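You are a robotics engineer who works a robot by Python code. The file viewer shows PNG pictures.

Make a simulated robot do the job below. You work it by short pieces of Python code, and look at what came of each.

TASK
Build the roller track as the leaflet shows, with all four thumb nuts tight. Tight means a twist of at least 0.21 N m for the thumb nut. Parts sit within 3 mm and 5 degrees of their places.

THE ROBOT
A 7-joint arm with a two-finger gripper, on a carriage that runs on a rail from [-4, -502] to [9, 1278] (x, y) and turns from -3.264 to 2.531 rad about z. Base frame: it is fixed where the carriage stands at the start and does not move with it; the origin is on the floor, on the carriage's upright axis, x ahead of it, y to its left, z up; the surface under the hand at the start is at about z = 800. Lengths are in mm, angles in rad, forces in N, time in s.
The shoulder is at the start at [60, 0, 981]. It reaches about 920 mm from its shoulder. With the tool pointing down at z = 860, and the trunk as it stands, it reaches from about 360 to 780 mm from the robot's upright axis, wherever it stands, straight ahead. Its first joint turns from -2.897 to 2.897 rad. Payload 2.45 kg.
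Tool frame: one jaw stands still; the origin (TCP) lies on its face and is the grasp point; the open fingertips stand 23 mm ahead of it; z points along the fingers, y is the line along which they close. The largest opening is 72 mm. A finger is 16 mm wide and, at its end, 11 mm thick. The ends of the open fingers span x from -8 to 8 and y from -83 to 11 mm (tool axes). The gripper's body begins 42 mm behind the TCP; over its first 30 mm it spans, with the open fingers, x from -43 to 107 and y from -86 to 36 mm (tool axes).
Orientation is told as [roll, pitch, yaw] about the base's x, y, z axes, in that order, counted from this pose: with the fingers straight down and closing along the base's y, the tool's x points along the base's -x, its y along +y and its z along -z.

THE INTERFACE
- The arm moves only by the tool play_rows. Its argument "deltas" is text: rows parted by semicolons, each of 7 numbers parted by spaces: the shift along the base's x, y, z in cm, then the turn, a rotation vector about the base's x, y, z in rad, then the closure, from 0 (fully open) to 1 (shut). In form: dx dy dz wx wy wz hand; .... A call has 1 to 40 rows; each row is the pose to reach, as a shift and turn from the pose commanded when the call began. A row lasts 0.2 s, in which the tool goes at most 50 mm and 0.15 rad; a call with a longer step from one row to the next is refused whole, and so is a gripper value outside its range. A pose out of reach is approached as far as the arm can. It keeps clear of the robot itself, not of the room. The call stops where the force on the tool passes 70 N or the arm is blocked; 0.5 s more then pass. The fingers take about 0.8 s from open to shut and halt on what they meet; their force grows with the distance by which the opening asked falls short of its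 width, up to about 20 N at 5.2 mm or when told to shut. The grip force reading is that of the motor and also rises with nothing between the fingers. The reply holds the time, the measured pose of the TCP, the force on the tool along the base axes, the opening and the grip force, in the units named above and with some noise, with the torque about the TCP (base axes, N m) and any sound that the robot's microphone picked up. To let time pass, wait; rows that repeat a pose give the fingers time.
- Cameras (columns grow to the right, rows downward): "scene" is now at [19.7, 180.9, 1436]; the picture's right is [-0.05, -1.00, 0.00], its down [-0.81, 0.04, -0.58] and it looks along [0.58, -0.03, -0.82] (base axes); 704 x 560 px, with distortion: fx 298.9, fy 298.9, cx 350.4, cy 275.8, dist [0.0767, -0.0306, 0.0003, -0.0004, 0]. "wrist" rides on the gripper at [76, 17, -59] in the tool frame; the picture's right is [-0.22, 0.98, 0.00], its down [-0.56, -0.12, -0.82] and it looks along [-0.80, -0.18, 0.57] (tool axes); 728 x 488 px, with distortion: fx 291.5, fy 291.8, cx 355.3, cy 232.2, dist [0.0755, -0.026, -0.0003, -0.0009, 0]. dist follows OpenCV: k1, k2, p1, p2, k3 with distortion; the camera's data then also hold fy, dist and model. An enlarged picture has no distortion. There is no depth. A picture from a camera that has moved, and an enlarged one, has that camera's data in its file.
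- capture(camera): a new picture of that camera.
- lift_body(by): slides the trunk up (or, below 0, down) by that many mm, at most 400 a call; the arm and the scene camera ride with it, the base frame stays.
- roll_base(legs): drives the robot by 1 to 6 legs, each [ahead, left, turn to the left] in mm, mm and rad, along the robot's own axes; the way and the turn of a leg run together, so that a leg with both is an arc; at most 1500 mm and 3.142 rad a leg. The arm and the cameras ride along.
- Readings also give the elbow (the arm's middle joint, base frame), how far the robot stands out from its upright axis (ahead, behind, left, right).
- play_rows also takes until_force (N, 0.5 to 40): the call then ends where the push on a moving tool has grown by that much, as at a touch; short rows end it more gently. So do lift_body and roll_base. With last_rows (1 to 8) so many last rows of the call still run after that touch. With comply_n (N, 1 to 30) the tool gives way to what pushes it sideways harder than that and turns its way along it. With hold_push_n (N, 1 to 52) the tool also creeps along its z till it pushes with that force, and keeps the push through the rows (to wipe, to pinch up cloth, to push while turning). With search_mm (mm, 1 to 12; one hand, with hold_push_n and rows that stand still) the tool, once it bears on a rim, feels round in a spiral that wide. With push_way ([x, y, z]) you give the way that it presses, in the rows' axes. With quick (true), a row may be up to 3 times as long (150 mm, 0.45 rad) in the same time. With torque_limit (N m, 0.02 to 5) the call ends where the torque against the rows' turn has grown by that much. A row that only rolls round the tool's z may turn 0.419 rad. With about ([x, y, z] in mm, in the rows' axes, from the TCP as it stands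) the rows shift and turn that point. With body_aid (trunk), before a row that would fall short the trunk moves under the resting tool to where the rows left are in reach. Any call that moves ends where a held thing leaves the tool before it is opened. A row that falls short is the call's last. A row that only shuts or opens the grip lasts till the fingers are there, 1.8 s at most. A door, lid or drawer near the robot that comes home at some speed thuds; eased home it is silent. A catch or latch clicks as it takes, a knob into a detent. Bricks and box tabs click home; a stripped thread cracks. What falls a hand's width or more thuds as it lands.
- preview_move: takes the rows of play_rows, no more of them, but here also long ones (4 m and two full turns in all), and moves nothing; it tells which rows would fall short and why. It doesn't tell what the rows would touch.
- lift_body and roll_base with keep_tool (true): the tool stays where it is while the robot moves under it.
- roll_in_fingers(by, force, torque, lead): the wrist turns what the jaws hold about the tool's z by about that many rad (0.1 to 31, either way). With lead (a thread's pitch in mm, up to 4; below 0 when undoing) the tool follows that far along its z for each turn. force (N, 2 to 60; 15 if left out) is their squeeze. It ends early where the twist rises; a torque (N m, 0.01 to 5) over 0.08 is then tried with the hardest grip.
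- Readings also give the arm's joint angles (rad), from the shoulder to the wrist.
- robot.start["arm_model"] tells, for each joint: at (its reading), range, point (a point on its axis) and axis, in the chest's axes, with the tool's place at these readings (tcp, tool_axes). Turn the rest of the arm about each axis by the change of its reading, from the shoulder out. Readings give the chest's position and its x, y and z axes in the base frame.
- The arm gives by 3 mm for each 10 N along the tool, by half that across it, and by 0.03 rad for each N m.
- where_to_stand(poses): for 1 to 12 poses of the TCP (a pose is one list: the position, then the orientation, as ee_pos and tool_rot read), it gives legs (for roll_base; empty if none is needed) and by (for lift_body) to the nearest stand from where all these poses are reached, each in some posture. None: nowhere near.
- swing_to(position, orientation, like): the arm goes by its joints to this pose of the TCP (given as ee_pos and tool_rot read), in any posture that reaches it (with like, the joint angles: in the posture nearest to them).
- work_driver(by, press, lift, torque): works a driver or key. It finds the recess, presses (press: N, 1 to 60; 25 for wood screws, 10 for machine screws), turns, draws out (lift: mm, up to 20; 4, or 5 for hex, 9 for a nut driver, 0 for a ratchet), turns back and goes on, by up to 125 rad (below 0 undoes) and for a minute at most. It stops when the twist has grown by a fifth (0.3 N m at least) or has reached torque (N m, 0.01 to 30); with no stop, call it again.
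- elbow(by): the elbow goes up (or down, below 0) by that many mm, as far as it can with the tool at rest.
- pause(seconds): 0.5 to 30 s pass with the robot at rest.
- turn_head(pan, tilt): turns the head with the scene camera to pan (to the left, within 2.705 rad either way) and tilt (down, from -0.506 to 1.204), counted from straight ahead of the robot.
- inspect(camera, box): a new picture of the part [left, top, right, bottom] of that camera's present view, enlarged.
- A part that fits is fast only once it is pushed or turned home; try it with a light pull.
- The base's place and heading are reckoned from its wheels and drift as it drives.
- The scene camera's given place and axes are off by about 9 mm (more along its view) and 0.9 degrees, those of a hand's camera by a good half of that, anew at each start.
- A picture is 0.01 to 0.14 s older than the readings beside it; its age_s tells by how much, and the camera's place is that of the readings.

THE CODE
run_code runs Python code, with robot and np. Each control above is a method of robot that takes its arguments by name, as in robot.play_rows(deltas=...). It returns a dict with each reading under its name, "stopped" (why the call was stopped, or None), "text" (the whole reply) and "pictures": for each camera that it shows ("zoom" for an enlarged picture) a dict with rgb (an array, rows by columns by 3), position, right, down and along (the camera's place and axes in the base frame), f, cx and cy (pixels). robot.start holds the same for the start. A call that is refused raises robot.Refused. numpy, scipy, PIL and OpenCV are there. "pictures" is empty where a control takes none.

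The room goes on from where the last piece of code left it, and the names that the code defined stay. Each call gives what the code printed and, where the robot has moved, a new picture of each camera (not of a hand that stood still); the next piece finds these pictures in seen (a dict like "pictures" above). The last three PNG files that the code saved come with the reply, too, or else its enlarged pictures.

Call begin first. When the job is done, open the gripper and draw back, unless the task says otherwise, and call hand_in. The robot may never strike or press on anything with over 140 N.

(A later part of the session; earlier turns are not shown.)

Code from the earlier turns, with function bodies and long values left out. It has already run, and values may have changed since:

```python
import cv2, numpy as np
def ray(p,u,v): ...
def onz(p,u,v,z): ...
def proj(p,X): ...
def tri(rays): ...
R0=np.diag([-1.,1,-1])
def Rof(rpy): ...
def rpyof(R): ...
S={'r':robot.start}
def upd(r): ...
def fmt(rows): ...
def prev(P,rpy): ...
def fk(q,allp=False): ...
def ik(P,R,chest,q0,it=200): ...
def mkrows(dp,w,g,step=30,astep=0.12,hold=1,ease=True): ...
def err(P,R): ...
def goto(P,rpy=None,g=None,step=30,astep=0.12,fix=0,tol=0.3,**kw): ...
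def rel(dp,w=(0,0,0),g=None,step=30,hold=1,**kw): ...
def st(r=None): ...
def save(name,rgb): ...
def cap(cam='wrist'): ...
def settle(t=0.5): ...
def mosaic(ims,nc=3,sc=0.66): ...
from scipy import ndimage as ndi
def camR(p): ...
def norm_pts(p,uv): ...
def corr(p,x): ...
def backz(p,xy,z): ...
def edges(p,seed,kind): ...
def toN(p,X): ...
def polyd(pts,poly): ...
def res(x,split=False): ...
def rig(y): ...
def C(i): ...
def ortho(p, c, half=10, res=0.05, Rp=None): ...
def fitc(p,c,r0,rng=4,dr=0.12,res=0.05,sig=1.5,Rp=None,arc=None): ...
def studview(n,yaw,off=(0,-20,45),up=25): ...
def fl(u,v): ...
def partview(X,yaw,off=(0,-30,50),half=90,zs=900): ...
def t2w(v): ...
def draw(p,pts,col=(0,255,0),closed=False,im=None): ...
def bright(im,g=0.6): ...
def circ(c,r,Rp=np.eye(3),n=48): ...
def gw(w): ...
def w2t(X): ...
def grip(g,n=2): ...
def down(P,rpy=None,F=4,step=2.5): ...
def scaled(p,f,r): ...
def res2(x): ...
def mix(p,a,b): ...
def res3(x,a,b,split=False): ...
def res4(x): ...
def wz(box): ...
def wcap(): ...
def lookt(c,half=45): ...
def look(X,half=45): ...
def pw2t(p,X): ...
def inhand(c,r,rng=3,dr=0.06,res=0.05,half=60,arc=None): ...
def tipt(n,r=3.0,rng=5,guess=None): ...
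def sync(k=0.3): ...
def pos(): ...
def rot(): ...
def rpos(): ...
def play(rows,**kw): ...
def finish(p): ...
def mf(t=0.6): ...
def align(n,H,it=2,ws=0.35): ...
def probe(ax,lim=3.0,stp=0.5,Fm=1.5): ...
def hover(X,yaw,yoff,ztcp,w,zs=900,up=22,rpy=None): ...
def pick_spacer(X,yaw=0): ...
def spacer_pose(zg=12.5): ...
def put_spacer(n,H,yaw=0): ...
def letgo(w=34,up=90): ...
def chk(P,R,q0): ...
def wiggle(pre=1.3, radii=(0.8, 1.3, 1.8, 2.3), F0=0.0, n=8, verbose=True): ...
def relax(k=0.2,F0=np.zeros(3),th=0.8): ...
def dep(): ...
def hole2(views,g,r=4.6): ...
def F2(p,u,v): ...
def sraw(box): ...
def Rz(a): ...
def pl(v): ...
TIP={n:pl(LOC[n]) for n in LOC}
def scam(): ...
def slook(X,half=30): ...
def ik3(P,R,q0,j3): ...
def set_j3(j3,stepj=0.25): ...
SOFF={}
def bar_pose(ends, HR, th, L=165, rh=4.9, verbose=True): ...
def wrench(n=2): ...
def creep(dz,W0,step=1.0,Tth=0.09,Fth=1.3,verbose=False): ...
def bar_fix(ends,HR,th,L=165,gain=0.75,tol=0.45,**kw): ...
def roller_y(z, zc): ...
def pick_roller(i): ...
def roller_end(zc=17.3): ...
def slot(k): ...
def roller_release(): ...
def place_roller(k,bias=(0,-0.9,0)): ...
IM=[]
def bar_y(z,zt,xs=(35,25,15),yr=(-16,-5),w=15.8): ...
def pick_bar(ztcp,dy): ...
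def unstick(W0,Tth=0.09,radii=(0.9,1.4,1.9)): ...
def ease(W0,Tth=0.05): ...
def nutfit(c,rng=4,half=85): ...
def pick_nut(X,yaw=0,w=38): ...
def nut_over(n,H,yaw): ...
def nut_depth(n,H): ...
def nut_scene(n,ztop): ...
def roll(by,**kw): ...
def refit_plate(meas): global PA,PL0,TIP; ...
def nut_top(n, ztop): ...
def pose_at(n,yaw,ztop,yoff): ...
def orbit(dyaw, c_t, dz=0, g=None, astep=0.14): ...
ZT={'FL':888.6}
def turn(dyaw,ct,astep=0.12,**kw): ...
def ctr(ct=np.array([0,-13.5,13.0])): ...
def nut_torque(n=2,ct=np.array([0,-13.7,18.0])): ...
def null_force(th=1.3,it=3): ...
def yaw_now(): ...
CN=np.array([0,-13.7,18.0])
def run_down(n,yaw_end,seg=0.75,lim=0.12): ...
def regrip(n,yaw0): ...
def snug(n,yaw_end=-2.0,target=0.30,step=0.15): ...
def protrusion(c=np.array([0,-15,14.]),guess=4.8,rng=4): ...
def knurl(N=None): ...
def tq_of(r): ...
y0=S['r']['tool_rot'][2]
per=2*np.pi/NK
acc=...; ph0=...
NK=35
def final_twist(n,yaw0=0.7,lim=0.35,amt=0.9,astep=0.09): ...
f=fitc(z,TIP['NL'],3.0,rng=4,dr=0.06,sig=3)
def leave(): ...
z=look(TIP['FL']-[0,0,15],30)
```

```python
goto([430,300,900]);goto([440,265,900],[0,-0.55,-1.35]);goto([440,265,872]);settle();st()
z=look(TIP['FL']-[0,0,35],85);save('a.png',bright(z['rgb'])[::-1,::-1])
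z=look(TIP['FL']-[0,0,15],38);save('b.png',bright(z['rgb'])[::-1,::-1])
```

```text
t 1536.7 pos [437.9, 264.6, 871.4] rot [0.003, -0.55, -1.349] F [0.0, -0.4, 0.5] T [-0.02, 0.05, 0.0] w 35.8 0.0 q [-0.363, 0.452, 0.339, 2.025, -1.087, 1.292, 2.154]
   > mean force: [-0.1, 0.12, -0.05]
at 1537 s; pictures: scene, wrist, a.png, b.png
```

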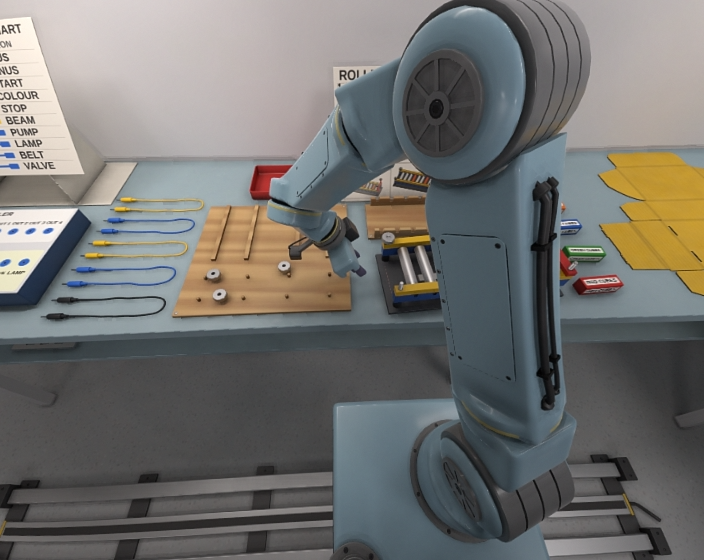

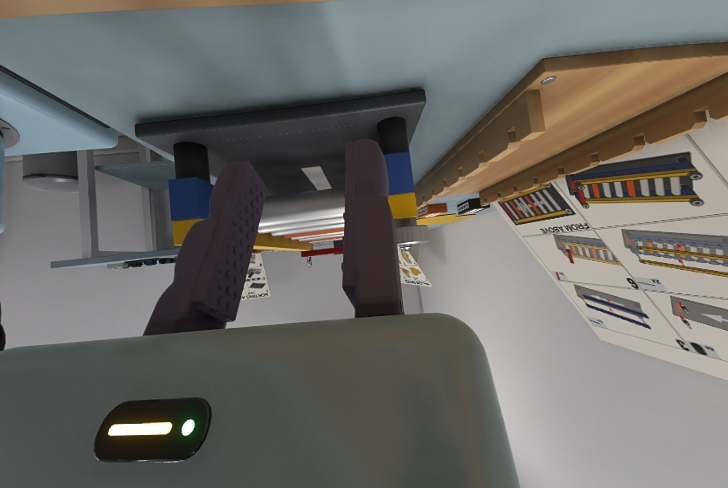

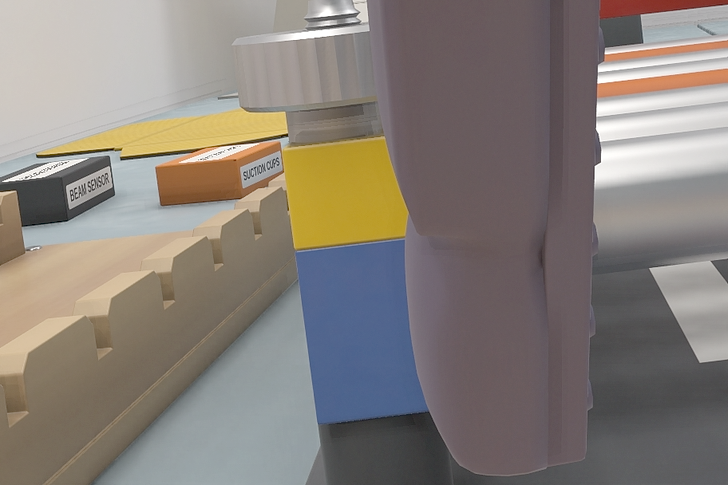

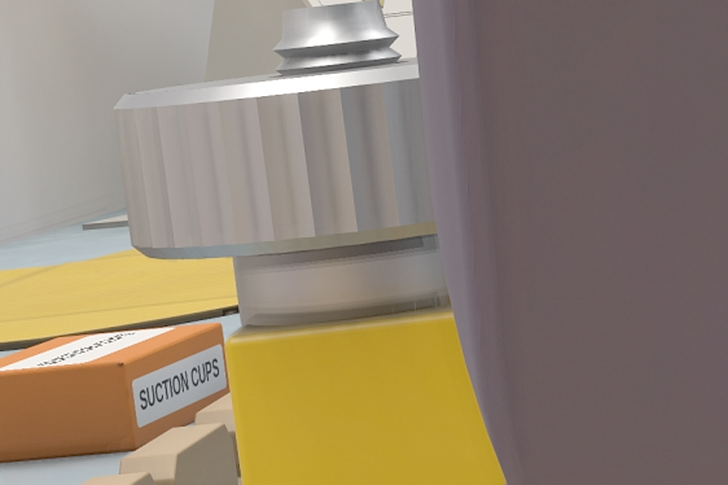

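```python
goto([440,290,930],[0,0,-1.0])
g=pick_nut([453,416.5,822]);HN=np.r_[((g['X']+2*g['S'])/3)[:2],((g['X']+2*g['S'])/3)[2]+14];print(HN)
def start_nut(n,HN,yaw):
    nut_over(n,HN,yaw)
    r=rel([0,0,-22],step=0.8,until_force=2.5);d=nut_depth(n,HN);print('depth',d)
    if d<11:
        r=play([[0,0,0,0,0,0,1.0]]*3,hold_push_n=4,search_mm=2);st();d=nut_depth(n,HN);print('depth',d)
    F,tq=null_force();Sx=nutfit(np.array([0,-13.5,13.5]))['S'];ZT[n]=pos()[2]-13.2;print(F,Sx)
    save('b.png',bright(lookt([0,-14,13],85)['rgb']))
    return d
d=start_nut('NR',HN,1.4)
```

```text
hover [ -0.55 -16.78  35.35] 12.99 [ -0.35 -16.68  35.08]
down [  0.78 -14.99  13.5 ] 12.82 [  0.06 -15.32  14.26]
t 1551.3 pos [452.2, 430.8, 959.3] rot [-0.001, 0.001, -0.003] F [0.5, 0.0, -0.9] T [0.05, 0.0, 0.02] w 26.9 20.1 q [-0.175, 0.543, 0.791, 1.602, -0.801, 1.382, 0.663]
   > mean force: [0.04, 0.09, -0.72]
held [  0.63 -13.65  13.5 ] 12.84 [  0.05 -13.91  14.11]
[  0.24 -13.82  27.91]
tip [  2.05 -13.51  54.93] [  1.17 -13.9   56.4 ] move [ -0.36  -1.44 -27.54]
tip [  0.55 -13.33  54.9 ] [ -0.34 -13.72  56.38] move [ -0.26   0.08 -27.51]
STOPPED: stopped in row 9: the force on the tool changed by as much as was asked; the commanded pose now lies on the row's line, as far along as the tool got
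depth 0.7470930224940275
STOPPED: stopped in row 3: it sank and bears again, or is held from two sides; the commanded pose is now the measured one
t 1571.2 pos [361.7, -150.0, 911.9] rot [-0.005, 0.004, 1.409] F [1.4, -0.8, -0.6] T [0.0, 0.02, -0.01] w 26.2 20.1 q [1.269, 0.276, 0.681, 2.101, -0.494, 0.972, -2.115]
   > mean force: [0.42, 0.33, 1.73]
   > joints allow a turn about the tool's z of: [6.283, -1.396]
   > the tool went since the first touch: [0.0, 0.0, 0.0]
   > stopped in row 3: it sank and bears again, or is held from two sides; the commanded pose is now the measured one
depth 14.573468718742106
[ 0.41 -0.46  0.03] [ -0.19 -13.72  14.24]
at 1572 s; pictures: scene, wrist, m.png, b.png
```

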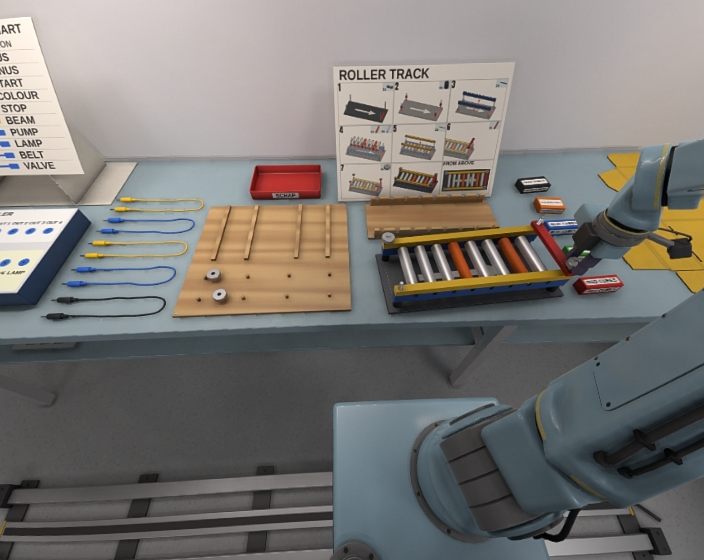

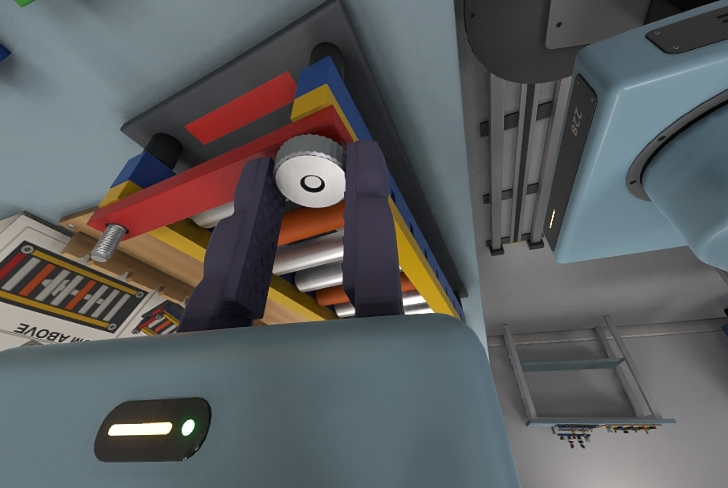

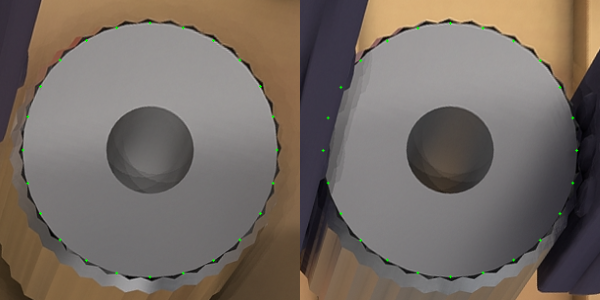

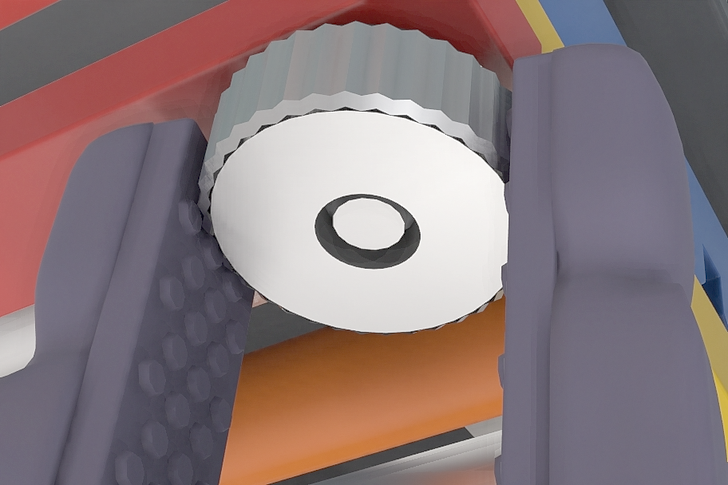

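```python
def run_down(n,yaw_end,seg=0.7,lim=0.14):
    tot=0;log=[];stops=0
    while yaw_now()>yaw_end+0.1:
        F,tq=null_force();y0=yaw_now();dy=max(-seg,yaw_end-y0)
        r=play(orbit(dy,CN,dz=dy*1.25/(2*np.pi),astep=0.11),torque_limit=lim);d=(yaw_now()-y0+np.pi)%(2*np.pi)-np.pi;tot+=d;PR[n]-=d*1.25/(2*np.pi);ZT[n]+=d*1.25/(2*np.pi)
        log.append(round(float(np.linalg.norm(r['force'])),1))
        if r['stopped']:
            stops+=1;print('  stop; protrusion about',round(PR[n],2))
            if 'torque' not in r['stopped']: return 'odd'
            if PR[n]>3.4: return 'seated'
            if stops>2: return 'stiff'
    settle();Sx,p=protrusion(np.array([0,-14,13.5]),guess=PR[n])
    print(' stroke',round(tot,2),'forces',log,'protrusion expected %.2f seen %.2f'%(PR[n],p),'j',S['r']['joint angles'][2::4])
    if abs(p-PR[n])<1.2: PR[n]=p
    ZT[n]=pos()[2]-Sx[2];return None
PR={}
def spin(n,yaw0,yaw1):
    Sx,PR[n]=protrusion(np.array([0,-14,13.5]),guess=-1.0);ZT[n]=pos()[2]-Sx[2];print('start protrusion',PR[n])
    res_=run_down(n,yaw1)
    for i in range(8):
        if res_: break
        regrip(n,yaw0);res_=run_down(n,yaw1)
    print(res_,protrusion(guess=PR[n]));save('b.png',bright(S['pz']['rgb']));return res_
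res_=spin('NR',1.4,-2.7)
```

```text
start protrusion -1.016196907808407
 stroke -4.11 forces [4.4, 2.9, 0.6, 1.8, 0.4, 2.4] protrusion expected -0.20 seen 0.00 j [-0.087, 1.703]
 regrip [ -1.28 -18.81  13.62] 12.92 w 26.6 [-0.62  0.36 -0.33]
 stroke -4.1 forces [6.4, 8.1, 2.6, 4.6, 7.0, 2.7] protrusion expected 0.82 seen 0.86 j [-0.129, 1.7]
 regrip [ -1.46 -18.98  13.88] 12.82 w 26.8 [-0.24 -0.04  0.05]
 stroke -4.1 forces [3.3, 4.3, 2.7, 1.5, 1.5, 2.8] protrusion expected 1.67 seen 1.45 j [-0.14, 1.693]
 regrip [ -0.68 -18.31  13.66] 12.92 w 27.2 [0.48 0.01 0.28]
 stroke -4.1 forces [1.7, 2.4, 5.1, 1.3, 2.2, 3.3] protrusion expected 2.26 seen 2.30 j [-0.11, 1.703]
 regrip [ -0.6  -18.51  14.07] 12.92 w 26.9 [-0.24 -0.35 -0.4 ]
 stroke -4.1 forces [1.7, 4.5, 4.0, 3.8, 2.2, 3.8] protrusion expected 3.11 seen 3.28 j [-0.134, 1.702]
 regrip [ -1.34 -17.7   12.62] 12.82 w 26.4 [0.14 0.02 0.71]
 stroke -4.1 forces [3.0, 3.9, 2.9, 4.0, 2.9, 2.0] protrusion expected 4.09 seen 4.03 j [-0.112, 1.707]
 regrip [ -0.56 -18.8   13.21] 12.85 w 26.5 [ 1.15 -0.49 -0.19]
STOPPED: stopped in row 3: the torque grew by the amount asked; the commanded pose is now the measured one
  stop; protrusion about 4.2
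seated (array([  0.87, -13.21,  12.48]), np.float64(4.146653902644289))
at 1777 s; pictures: scene, wrist, b.png
```

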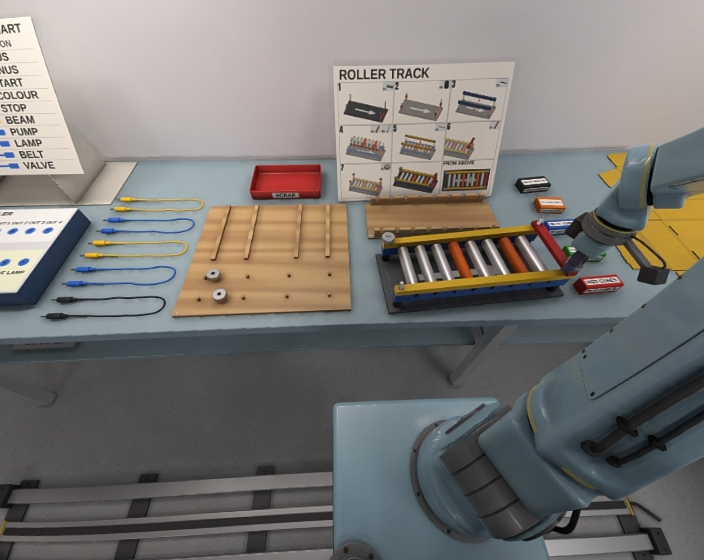

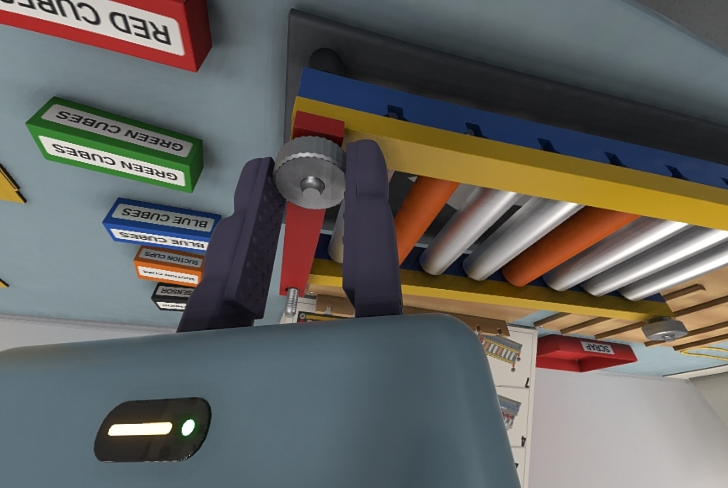

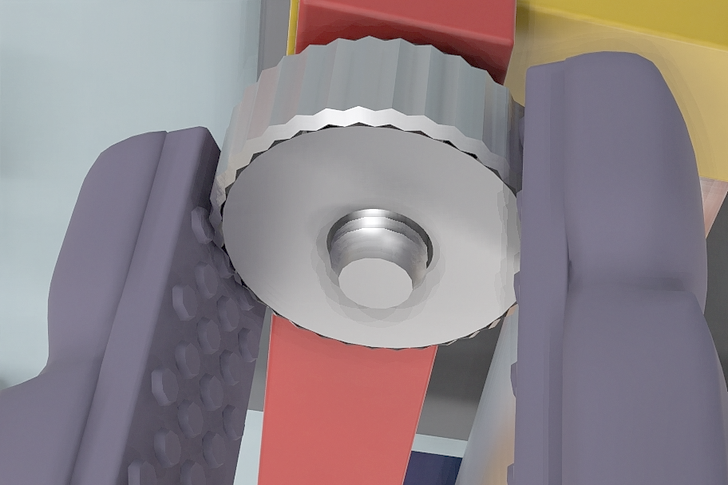

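```python
def tighten(n,yaw0=0.5):
    for i in range(5):
        s_,d=final_twist(n,yaw0=yaw0,amt=0.62)
        if i>=1 and s_ and abs(d)<0.02: return True
    return False
print(tighten('NR'))
def check_plate(names):
    m={}
    for n in names:
        z=slook(TIP[n],25);f=fitc(z,TIP[n],3.0,rng=4,dr=0.06,sig=3);m[n]=f['X']-SOFF[n];print(n,m[n]-TIP[n],round(f['r'],2),round(f['score'],2));IM.append(f['im'])
    return m
leave();IM=[];m=check_plate(['FL','NL','FR']);save('m.png',mosaic(IM,3,1))
```

```text
regrip [  0.62 -18.03  13.38] 13.02 w 26.4 [-0.03  0.75  0.02]
hand 0.62, nut 0.083 (mod 0.18), twist in reply 0.26 [-0.4 -0.7  0.9] protrusion 4.05 -> 4.14 [ -0.04 -13.62  13.26]
 regrip [ -0.17 -17.3   12.94] 12.97 w 26.7 [-0.07  0.01  0.42]
hand 0.61, nut 0.024 (mod 0.18), twist in reply 0.31 [-2.6 -1.1 -0.3] protrusion 4.20 -> 4.33 [  0.88 -13.4   13.26]
 regrip [ -0.5  -18.04  14.33] 12.8 w 26.4 [ 0.54 -0.23  0.55]
hand 0.61, nut -0.044 (mod 0.18), twist in reply 0.24 [-1.6  2.8 -0.3] protrusion 4.32 -> 4.27 [  1.73 -13.85  13.26]
 regrip [  0.81 -17.5   13.83] 12.97 w 26.7 [0.1  1.01 0.07]
hand 0.61, nut 0.009 (mod 0.18), twist in reply 0.24 [ 0.2  0.3 -0.1] protrusion 4.38 -> 4.38 [  0.52 -13.67  11.85]
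 regrip [ -0.33 -17.78  12.49] 12.95 w 26.7 [ 0.11  0.71 -0.14]
hand 0.62, nut 0.013 (mod 0.18), twist in reply 0.22 [ 1.3 -0.9  0.6] protrusion 4.42 -> 4.33 [ -0.34 -14.02  13.26]
False
FL [0.01 0.01 0.  ] 2.96 2.81
NL [-0.06  0.05  0.  ] 2.98 4.61
FR [-0.04  0.04  0.  ] 2.93 1.95
at 1826 s; pictures: scene, wrist, m.png
```

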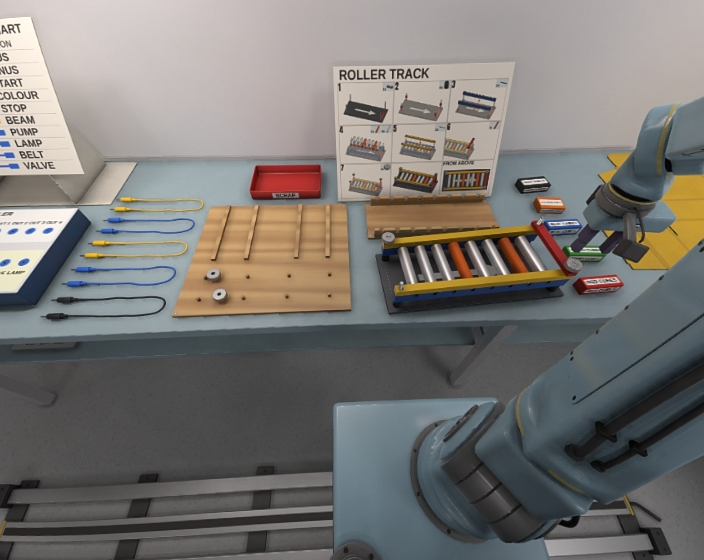

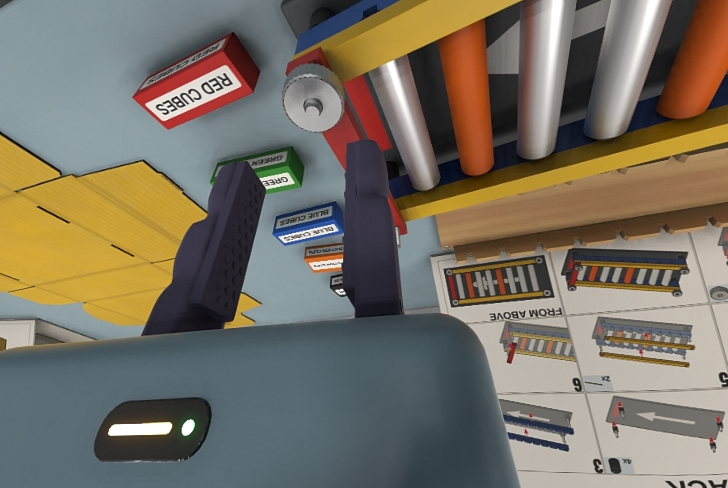

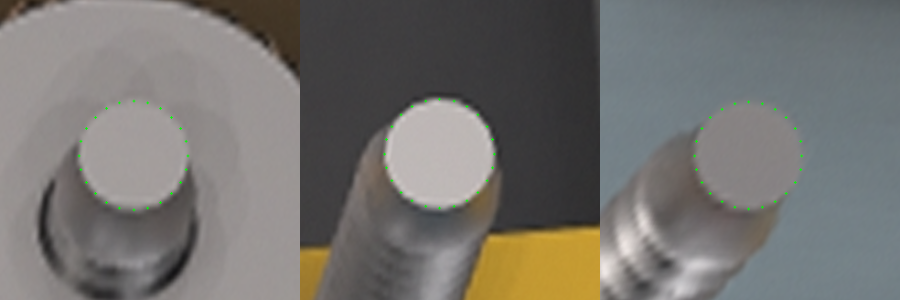

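```python
goto([pos()[0],pos()[1],965]);goto([430,200,965],[0,0,0.4]);goto([425,550,920],[0,0,1.3]);settle();W=wcap()
save('a.png',bright(ortho(W,[420,560,820],(65,50),0.2)))
g=pick_nut([438.5,566,822],yaw=1.4);HN=np.r_[((g['X']+2*g['S'])/3)[:2],((g['X']+2*g['S'])/3)[2]+14];print(HN)
```

```text
hover [  0.97 -13.86  35.96] 12.67 [ -0.61 -14.56  38.15]
down [ -1.5  -17.05  13.5 ] 12.71 [ -2.86 -17.7   14.9 ]
t 1844.5 pos [423.0, 568.8, 959.8] rot [0.0, 0.002, 1.4] F [-0.1, -1.0, 0.1] T [-0.03, 0.0, -0.01] w 27.2 19.8 q [-0.499, 0.756, 0.806, 1.243, -1.018, 1.62, -0.613]
   > mean force: [0.07, -0.03, -0.17]
held [  1.49 -13.54  13.5 ] 12.89 [  1.15 -13.69  13.86]
[  1.26 -13.64  27.74]
at 1844 s; pictures: scene, wrist, a.png, m.png, b.png
```

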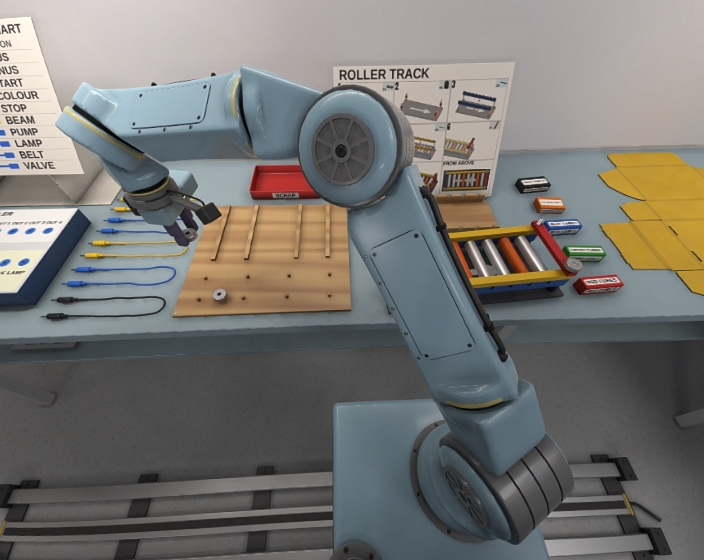

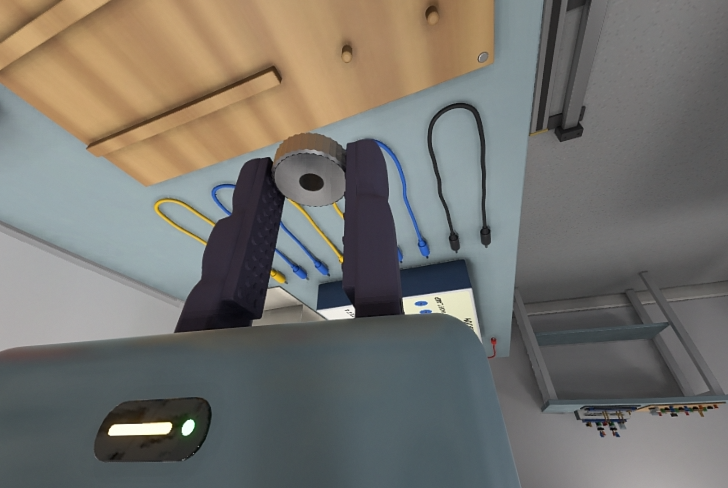

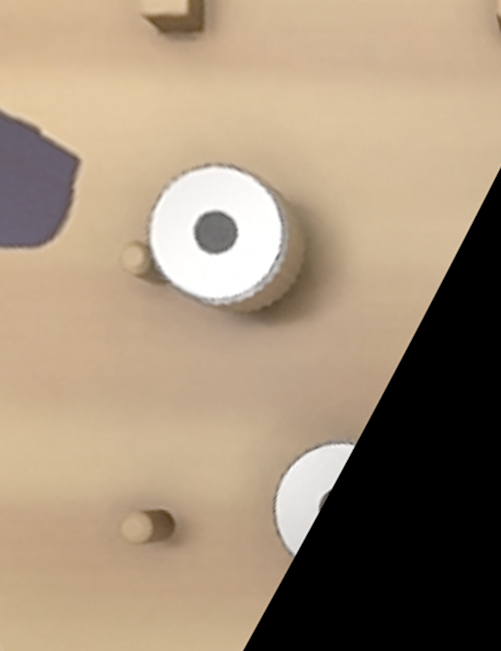

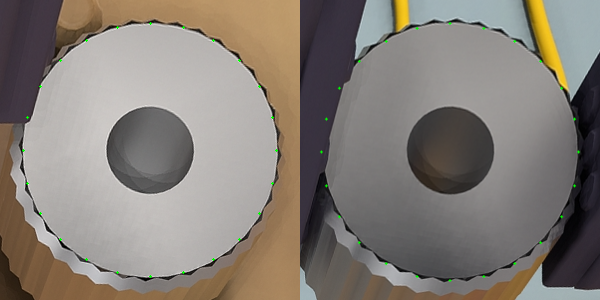

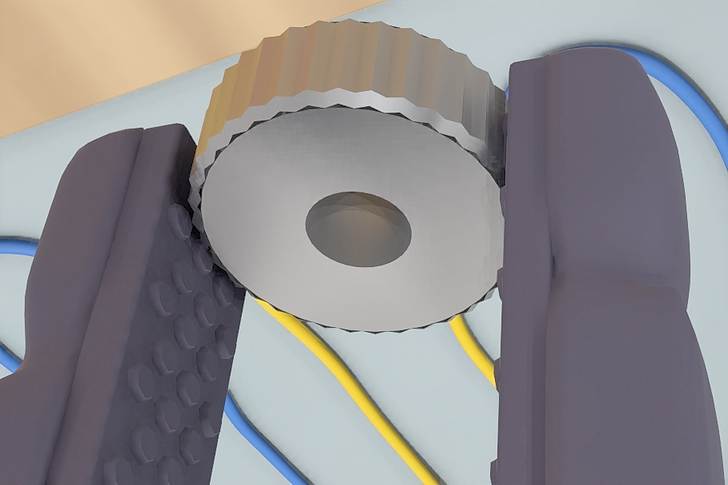

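```python
goto([440,300,965],[0,0,1.0])
d=start_nut('FR',HN,1.4)
if d>11.5:
    res_=spin('FR',1.4,-2.6)
```

```text
tip [  3.61 -12.94  54.42] [  3.04 -13.19  55.39] move [ -0.97  -1.99 -27.02]
tip [  1.15 -13.48  54.26] [  0.57 -13.74  55.23] move [  0.01   0.33 -26.85]
tip [  1.28 -13.43  54.09] [  0.7  -13.69  55.06] move [ -0.05   0.22 -26.68]
STOPPED: stopped in row 23: the force on the tool changed by as much as was asked; the commanded pose now lies on the row's line, as far along as the tool got
depth 11.792244711533613
[-0.14  0.32 -0.13] [  0.26 -14.02  14.6 ]
start protrusion -2.4158422496443706
 stroke -4.0 forces [2.9, 6.1, 2.5, 1.1, 3.9, 5.6] protrusion expected -1.62 seen -0.48 j [-0.164, 1.681]
 regrip [ -2.45 -18.18  14.85] 13.02 w 27.0 [ 0.64  0.33 -0.15]
 stroke -4.0 forces [4.2, 5.6, 3.5, 4.0, 3.1, 4.1] protrusion expected 0.32 seen 0.37 j [-0.197, 1.667]
 regrip [ -2.85 -19.65  12.58] 13.02 w 26.6 [-0.21 -1.16  2.71]
 stroke -4.0 forces [3.5, 2.1, 4.3, 2.9, 1.4, 2.6] protrusion expected 1.16 seen 1.19 j [-0.222, 1.662]
 regrip [ -0.97 -17.98  13.06] 12.87 w 27.5 [ 0.38 -0.37  0.2 ]
 stroke -4.0 forces [1.7, 0.4, 1.4, 1.8, 1.8, 1.1] protrusion expected 1.99 seen 1.97 j [-0.202, 1.67]
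 regrip [ -0.98 -18.74  14.23] 12.92 w 26.5 [1.07 0.66 0.25]
 stroke -4.0 forces [2.2, 3.6, 3.0, 3.7, 2.9, 3.4] protrusion expected 2.77 seen 2.74 j [-0.216, 1.656]
 regrip [ -1.93 -19.64  13.01] 13.05 w 27.0 [-0.56 -2.65 -0.62]
 stroke -4.0 forces [0.9, 1.8, 1.9, 3.8, 2.5, 3.1] protrusion expected 3.54 seen 3.51 j [-0.206, 1.663]
 regrip [ -0.97 -19.16  13.21] 12.87 w 26.9 [ 0.02 -0.39  0.18]
STOPPED: stopped in row 6: the torque grew by the amount asked; the commanded pose is now the measured one
  stop; protrusion about 4.03
seated (array([  1.75, -13.92,  13.76]), np.float64(4.06316962456583))
at 2071 s; pictures: scene, wrist, b.png
```

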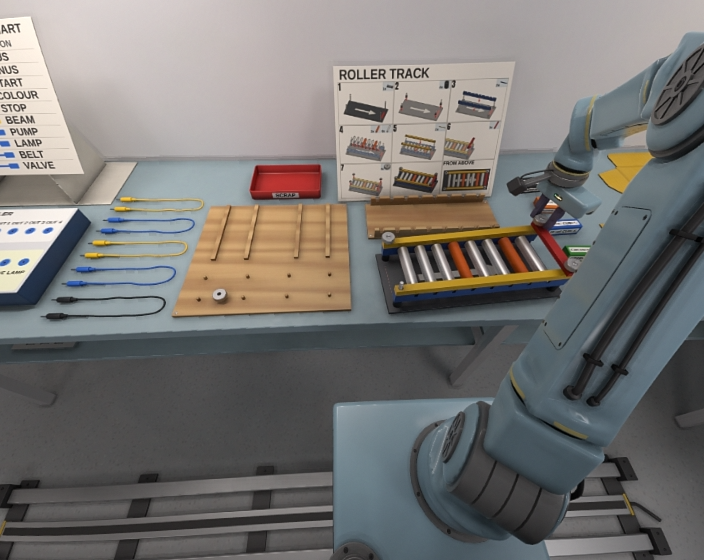

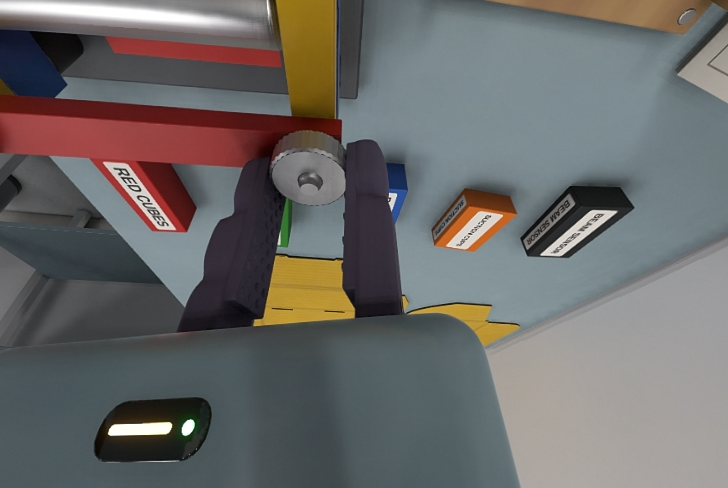

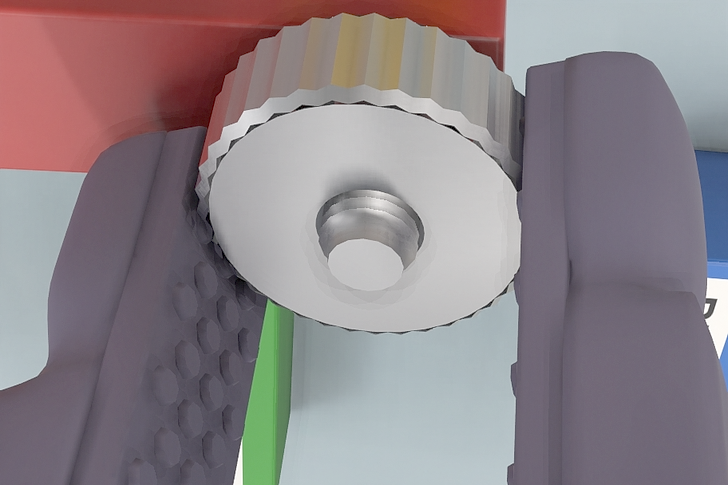

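```python
def pulses(n,yaw0=0.6,N=9,stp=0.14):
    regrip(n,yaw0);per=2*np.pi/NK;ph0,c=knurl(NK);y0=S['r']['tool_rot'][2];out=[]
    for i in range(N):
        r=play(orbit(-stp,CN,astep=stp+1e-6));t0,F=tq_of(r);F1,t1=nut_torque(1)
        ph,c=knurl(NK);hand=y0-S['r']['tool_rot'][2];y0=S['r']['tool_rot'][2]
        d=(hand+ph-ph0+0.02)%per-0.02;ph0=ph;out.append((d,t0))
        print('hand %.3f nut %.3f  twist now %.2f later %.2f'%(hand,d,t0,t1),F,c)
        if np.linalg.norm(F1)>2.5: rel(F1*[0.18,0.18,0.28],hold=0)
    print('protrusion',protrusion(guess=4.2)[1]);return np.array(out)
o=pulses('FR')
o=pulses('FR',N=5)
```

```text
regrip [ -1.27 -15.58  13.98] 12.87 w 27.3 [-0.45 -0.43  2.51]
hand 0.135 nut -0.008  twist now 0.13 later 0.08 [0.2 2.2 0. ] [  0.44 -13.77  12.55]
hand 0.142 nut 0.133  twist now 0.13 later 0.08 [0.6 2.6 0.1] [  0.44 -13.79  12.55]
hand 0.140 nut 0.143  twist now 0.16 later 0.07 [1.7 1.1 0.3] [ -0.52 -14.1   13.26]
hand 0.135 nut 0.125  twist now 0.14 later 0.08 [ 1.7  1.6 -0.2] [ -0.69 -14.12  13.26]
hand 0.144 nut 0.117  twist now 0.16 later 0.10 [-1.8  0.4 -0.3] [ -0.2  -13.96  12.83]
hand 0.139 nut -0.002  twist now 0.08 later 0.11 [-1.1 -1.8 -0.3] [ -0.09 -13.92  13.26]
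hand 0.141 nut 0.050  twist now 0.12 later 0.06 [ 2.3 -2.2  0.3] [  0.24 -13.86  13.4 ]
hand 0.138 nut 0.138  twist now 0.22 later 0.08 [-0.4  1.5  0.3] [  0.36 -13.8   13.26]
hand 0.145 nut 0.143  twist now 0.13 later 0.05 [-0.6  0.8 -1. ] [  0.33 -13.77  13.26]
protrusion 4.175782649043228
 regrip [ -0.67 -16.86  13.19] 13.1 w 27.2 [ 0.06 -0.2   0.23]
hand 0.139 nut 0.009  twist now 0.02 later 0.01 [ 0.4  0.3 -0.9] [  0.17 -13.84  13.11]
hand 0.137 nut 0.063  twist now 0.25 later 0.07 [ 0.1 -1.4 -0.1] [  0.08 -13.68  12.97]
hand 0.138 nut 0.125  twist now 0.20 later 0.08 [ 0.2 -2.   0. ] [  0.28 -13.75  12.97]
hand 0.136 nut 0.124  twist now 0.24 later 0.09 [ 0.7  0.4 -0.8] [  0.71 -13.5   12.55]
hand 0.139 nut 0.137  twist now 0.23 later 0.10 [1.3 0.8 0.9] [  0.37 -13.69  12.83]
protrusion 4.326257726294017
at 2104 s; pictures: scene, wrist, 2825_zoom.png, 2828_zoom.png, 2829_zoom.png
```

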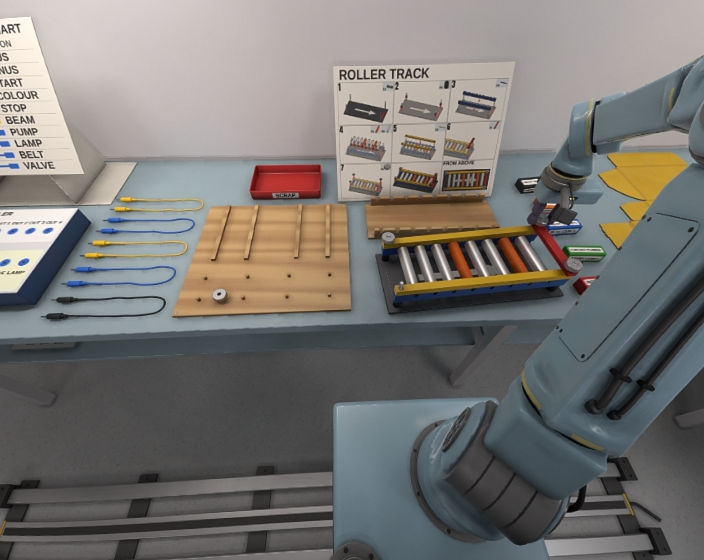

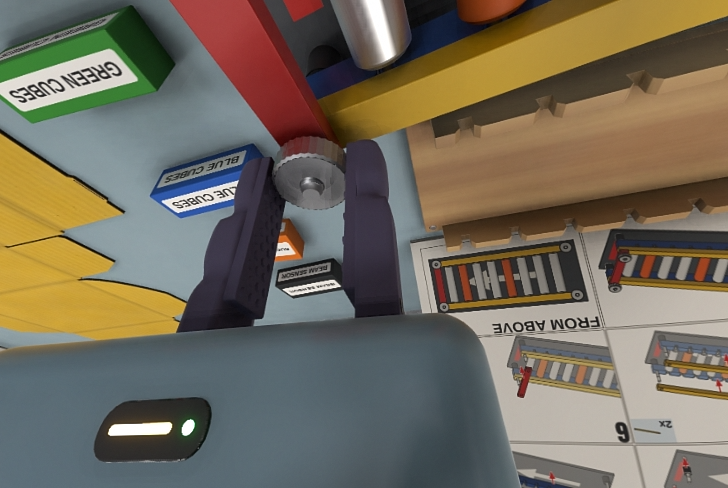

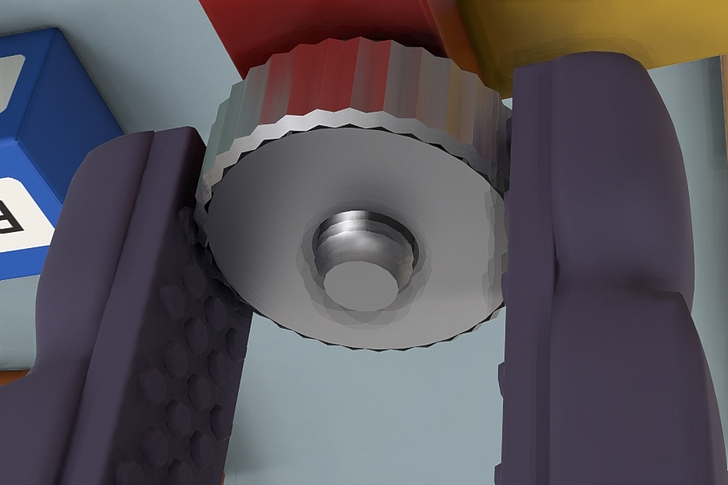

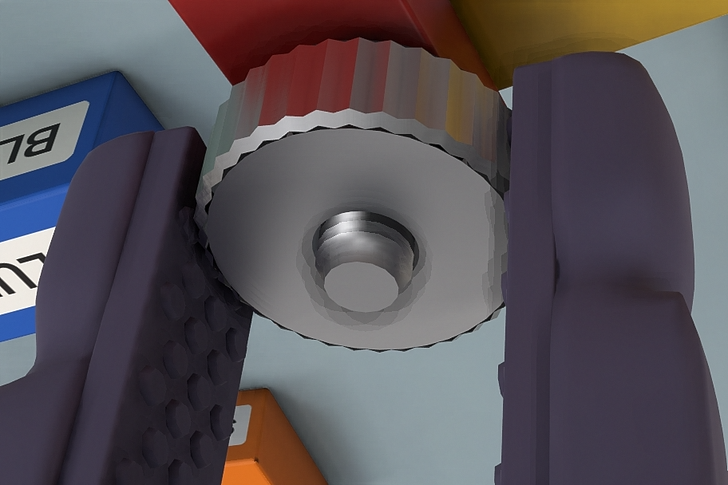

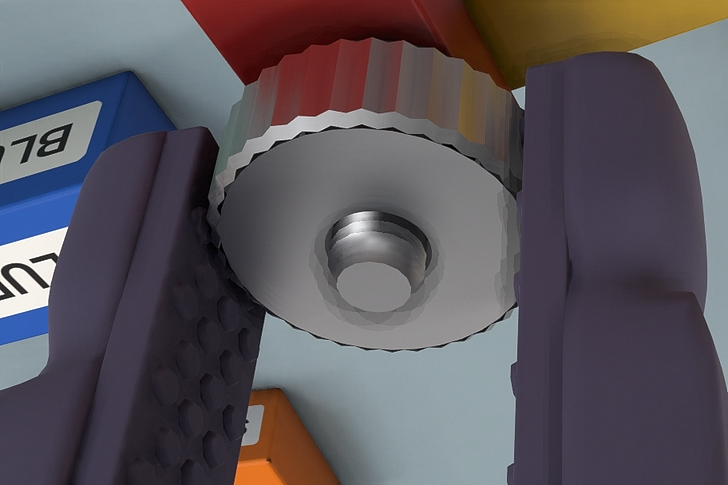

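```python
o=pulses('FR',yaw0=0.7,N=7)
o=pulses('FR',yaw0=0.3,N=7)
```

```text
regrip [ -0.76 -17.8   12.83] 12.95 w 27.1 [-0.21 -0.4  -0.25]
hand 0.133 nut 0.148  twist now 0.15 later 0.02 [ 0.5 -0.4  0.2] [  0.78 -13.63  12.97]
hand 0.141 nut 0.053  twist now 0.25 later 0.08 [-1.9 -0.9  0. ] [ -1.17 -13.72  13.54]
hand 0.138 nut 0.109  twist now 0.30 later 0.12 [-2.6  0.3 -0.4] [ -0.22 -13.4   12.97]
hand 0.143 nut 0.110  twist now 0.22 later 0.10 [-1.5  0.  -0.3] [  0.12 -13.37  12.83]
hand 0.142 nut -0.018  twist now 0.18 later 0.11 [-0.5  0.5 -3.2] [ -0.11 -13.54  13.11]
hand 0.138 nut 0.135  twist now 0.31 later 0.16 [-0.1 -0.4 -0.3] [ -0.11 -13.56  13.11]
hand 0.138 nut 0.028  twist now 0.22 later 0.12 [-1.3 -0.2  0. ] [ -1.01 -13.93  13.69]
protrusion 4.277823742233636
 regrip [  0.01 -17.36  13.18] 12.87 w 26.8 [-0.13 -0.22  0.21]
hand 0.136 nut 0.005  twist now 0.17 later 0.08 [0.4 0.4 0.5] [ -0.11 -13.96  13.4 ]
hand 0.141 nut -0.003  twist now 0.08 later 0.07 [ 0.9 -3.4 -0.7] [  0.89 -13.67  12.83]
hand 0.137 nut -0.001  twist now 0.20 later 0.14 [ 1.9 -1.7 -1.9] [  0.48 -13.72  13.54]
hand 0.144 nut 0.024  twist now 0.21 later 0.12 [ 0.5  1.3 -0.2] [ -0.02 -13.89  13.54]
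hand 0.138 nut -0.000  twist now 0.20 later 0.10 [0.  2.7 0.5] [  0.68 -14.02  13.54]
hand 0.140 nut 0.060  twist now 0.10 later 0.04 [-0.9  3.   0. ] [  1.19 -13.48  12.69]
hand 0.137 nut 0.119  twist now 0.18 later 0.16 [ 1.9 -0.4 -0.3] [  1.02 -13.63  13.4 ]
protrusion 4.251278983282333
at 2137 s; pictures: scene, wrist, 2902_zoom.png, 2905_zoom.png, 2906_zoom.png
```

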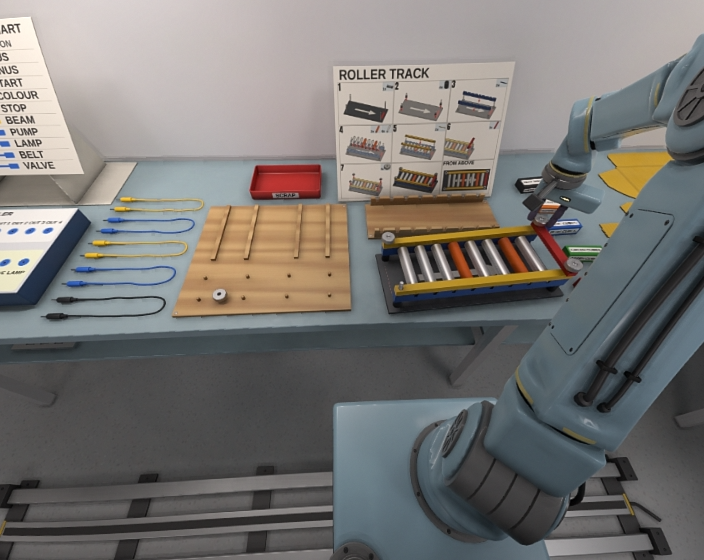

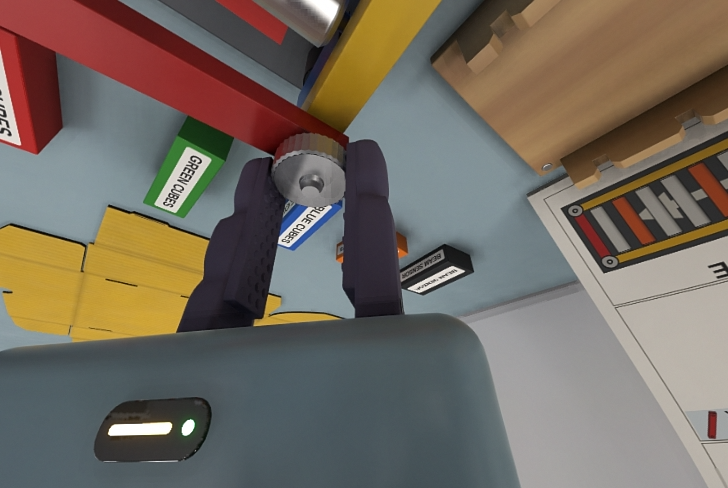

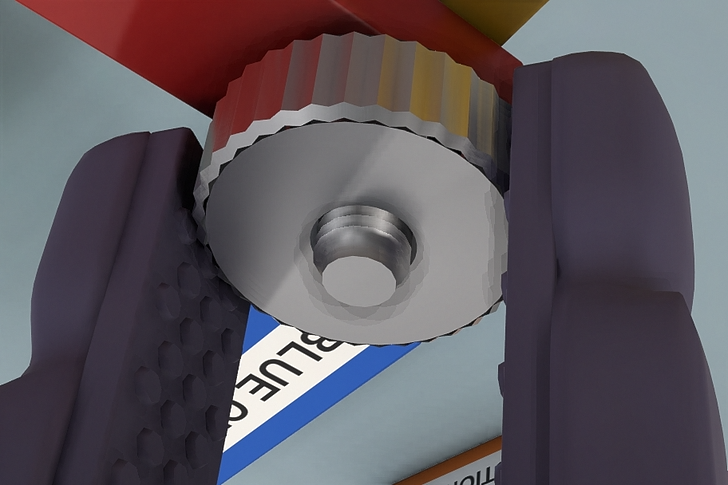

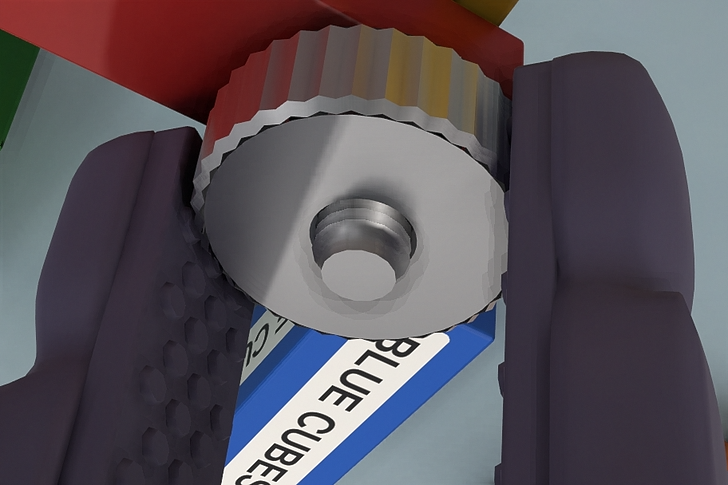

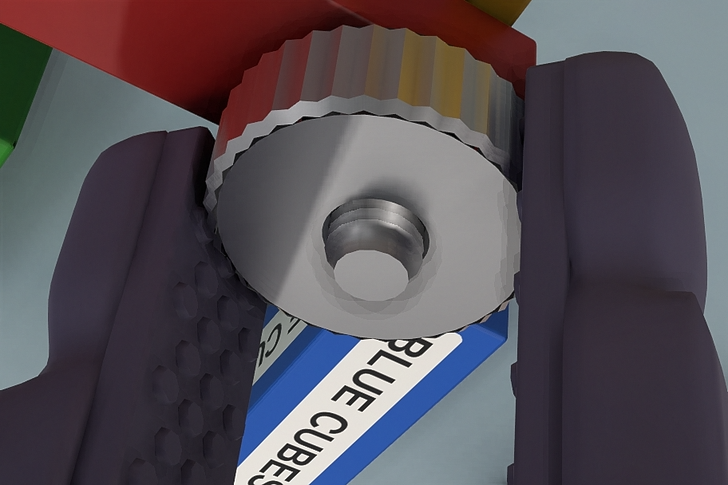

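```python
def proof(n,yaws=(0.9,0.55,0.2,0.75,0.4),lim=0.32,need=2):
    ok=0
    for y in yaws:
        regrip(n,y);y0=S['r']['tool_rot'][2]
        r=play(orbit(-0.7,CN,astep=0.12),torque_limit=lim);t0,F=tq_of(r);settle()
        print('  hand %.2f, twist in reply %.2f, protrusion %.2f'%(y0-S['r']['tool_rot'][2],t0,protrusion(guess=4.2)[1]))
        if r['stopped'] and 'torque' in r['stopped']: ok+=1
        if ok>=need: break
    return ok
print(proof('FR'))
leave();IM=[];m=check_plate(['FL','NL']);save('m.png',mosaic(IM,3,1))
```

```text
regrip [ -0.48 -17.33  13.54] 13.02 w 26.5 [ 0.49 -0.87  0.39]
STOPPED: stopped in row 6: the torque grew by the amount asked; the commanded pose is now the measured one
  hand 0.61, twist in reply -0.07, protrusion 4.40
 regrip [  1.63 -17.2   11.21] 12.97 w 27.2 [ 0.82 -0.85  0.41]
  hand 0.70, twist in reply 0.07, protrusion 4.40
 regrip [  0.03 -17.28  13.82] 12.87 w 26.6 [ 0.04 -0.67  0.33]
  hand 0.69, twist in reply 0.11, protrusion 4.30
 regrip [ -0.35 -17.55  14.06] 12.9 w 26.2 [ 0.28  0.97 -0.07]
  hand 0.70, twist in reply 0.12, protrusion 4.38
 regrip [  0.53 -17.97  13.66] 12.9 w 27.1 [0.69 0.45 0.32]
  hand 0.69, twist in reply 0.32, protrusion 4.43
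1
FL [-0.01  0.    0.  ] 2.94 2.82
NL [-0.07  0.05  0.  ] 2.98 4.66
at 2187 s; pictures: scene, wrist, m.png
```

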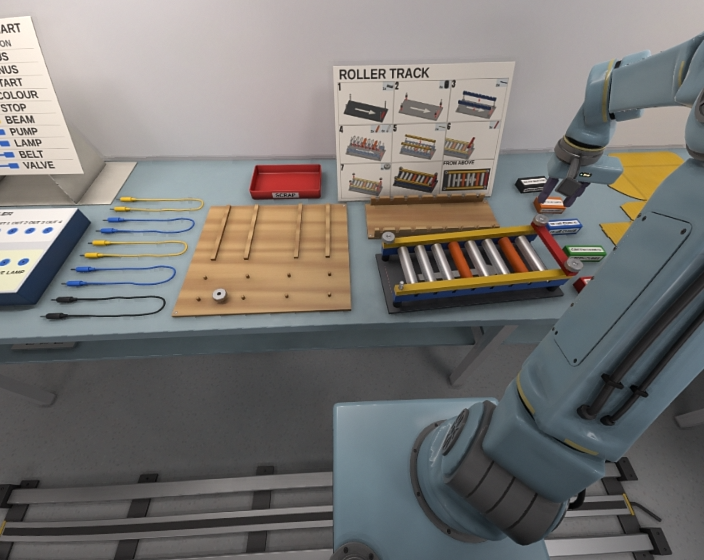

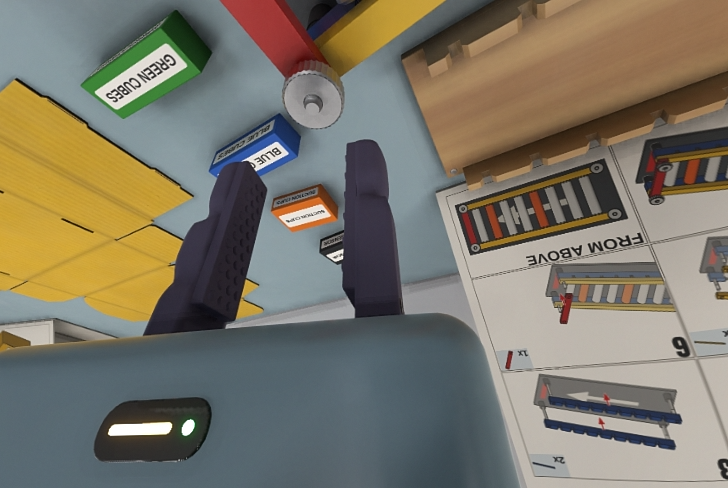

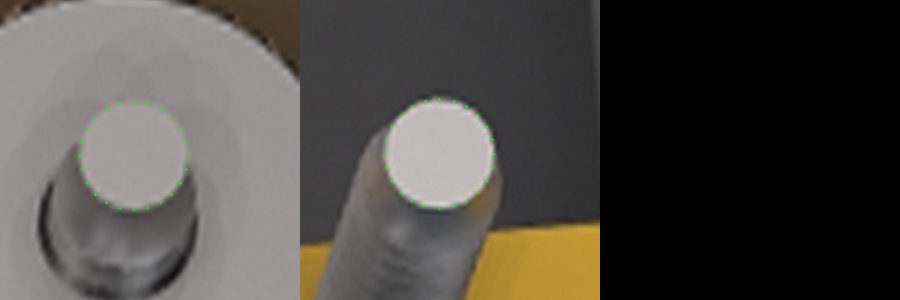

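```python
print(pos(), TIP, ZT)
```

```text
[ 504.17 -126.72  957.66] {'FL': array([473.05, 187.22, 888.63]), 'NL': array([349.43, 177.59, 888.63]), 'NR': array([ 375.06, -151.41,  898.63]), 'FR': array([ 498.68, -141.78,  898.63])} {'FL': np.float64(883.3582890369765), 'NR': np.float64(893.5759136620426), 'FR': np.float64(893.234688777586)}
at 2187 s; pictures: none, as the robot has not moved
```

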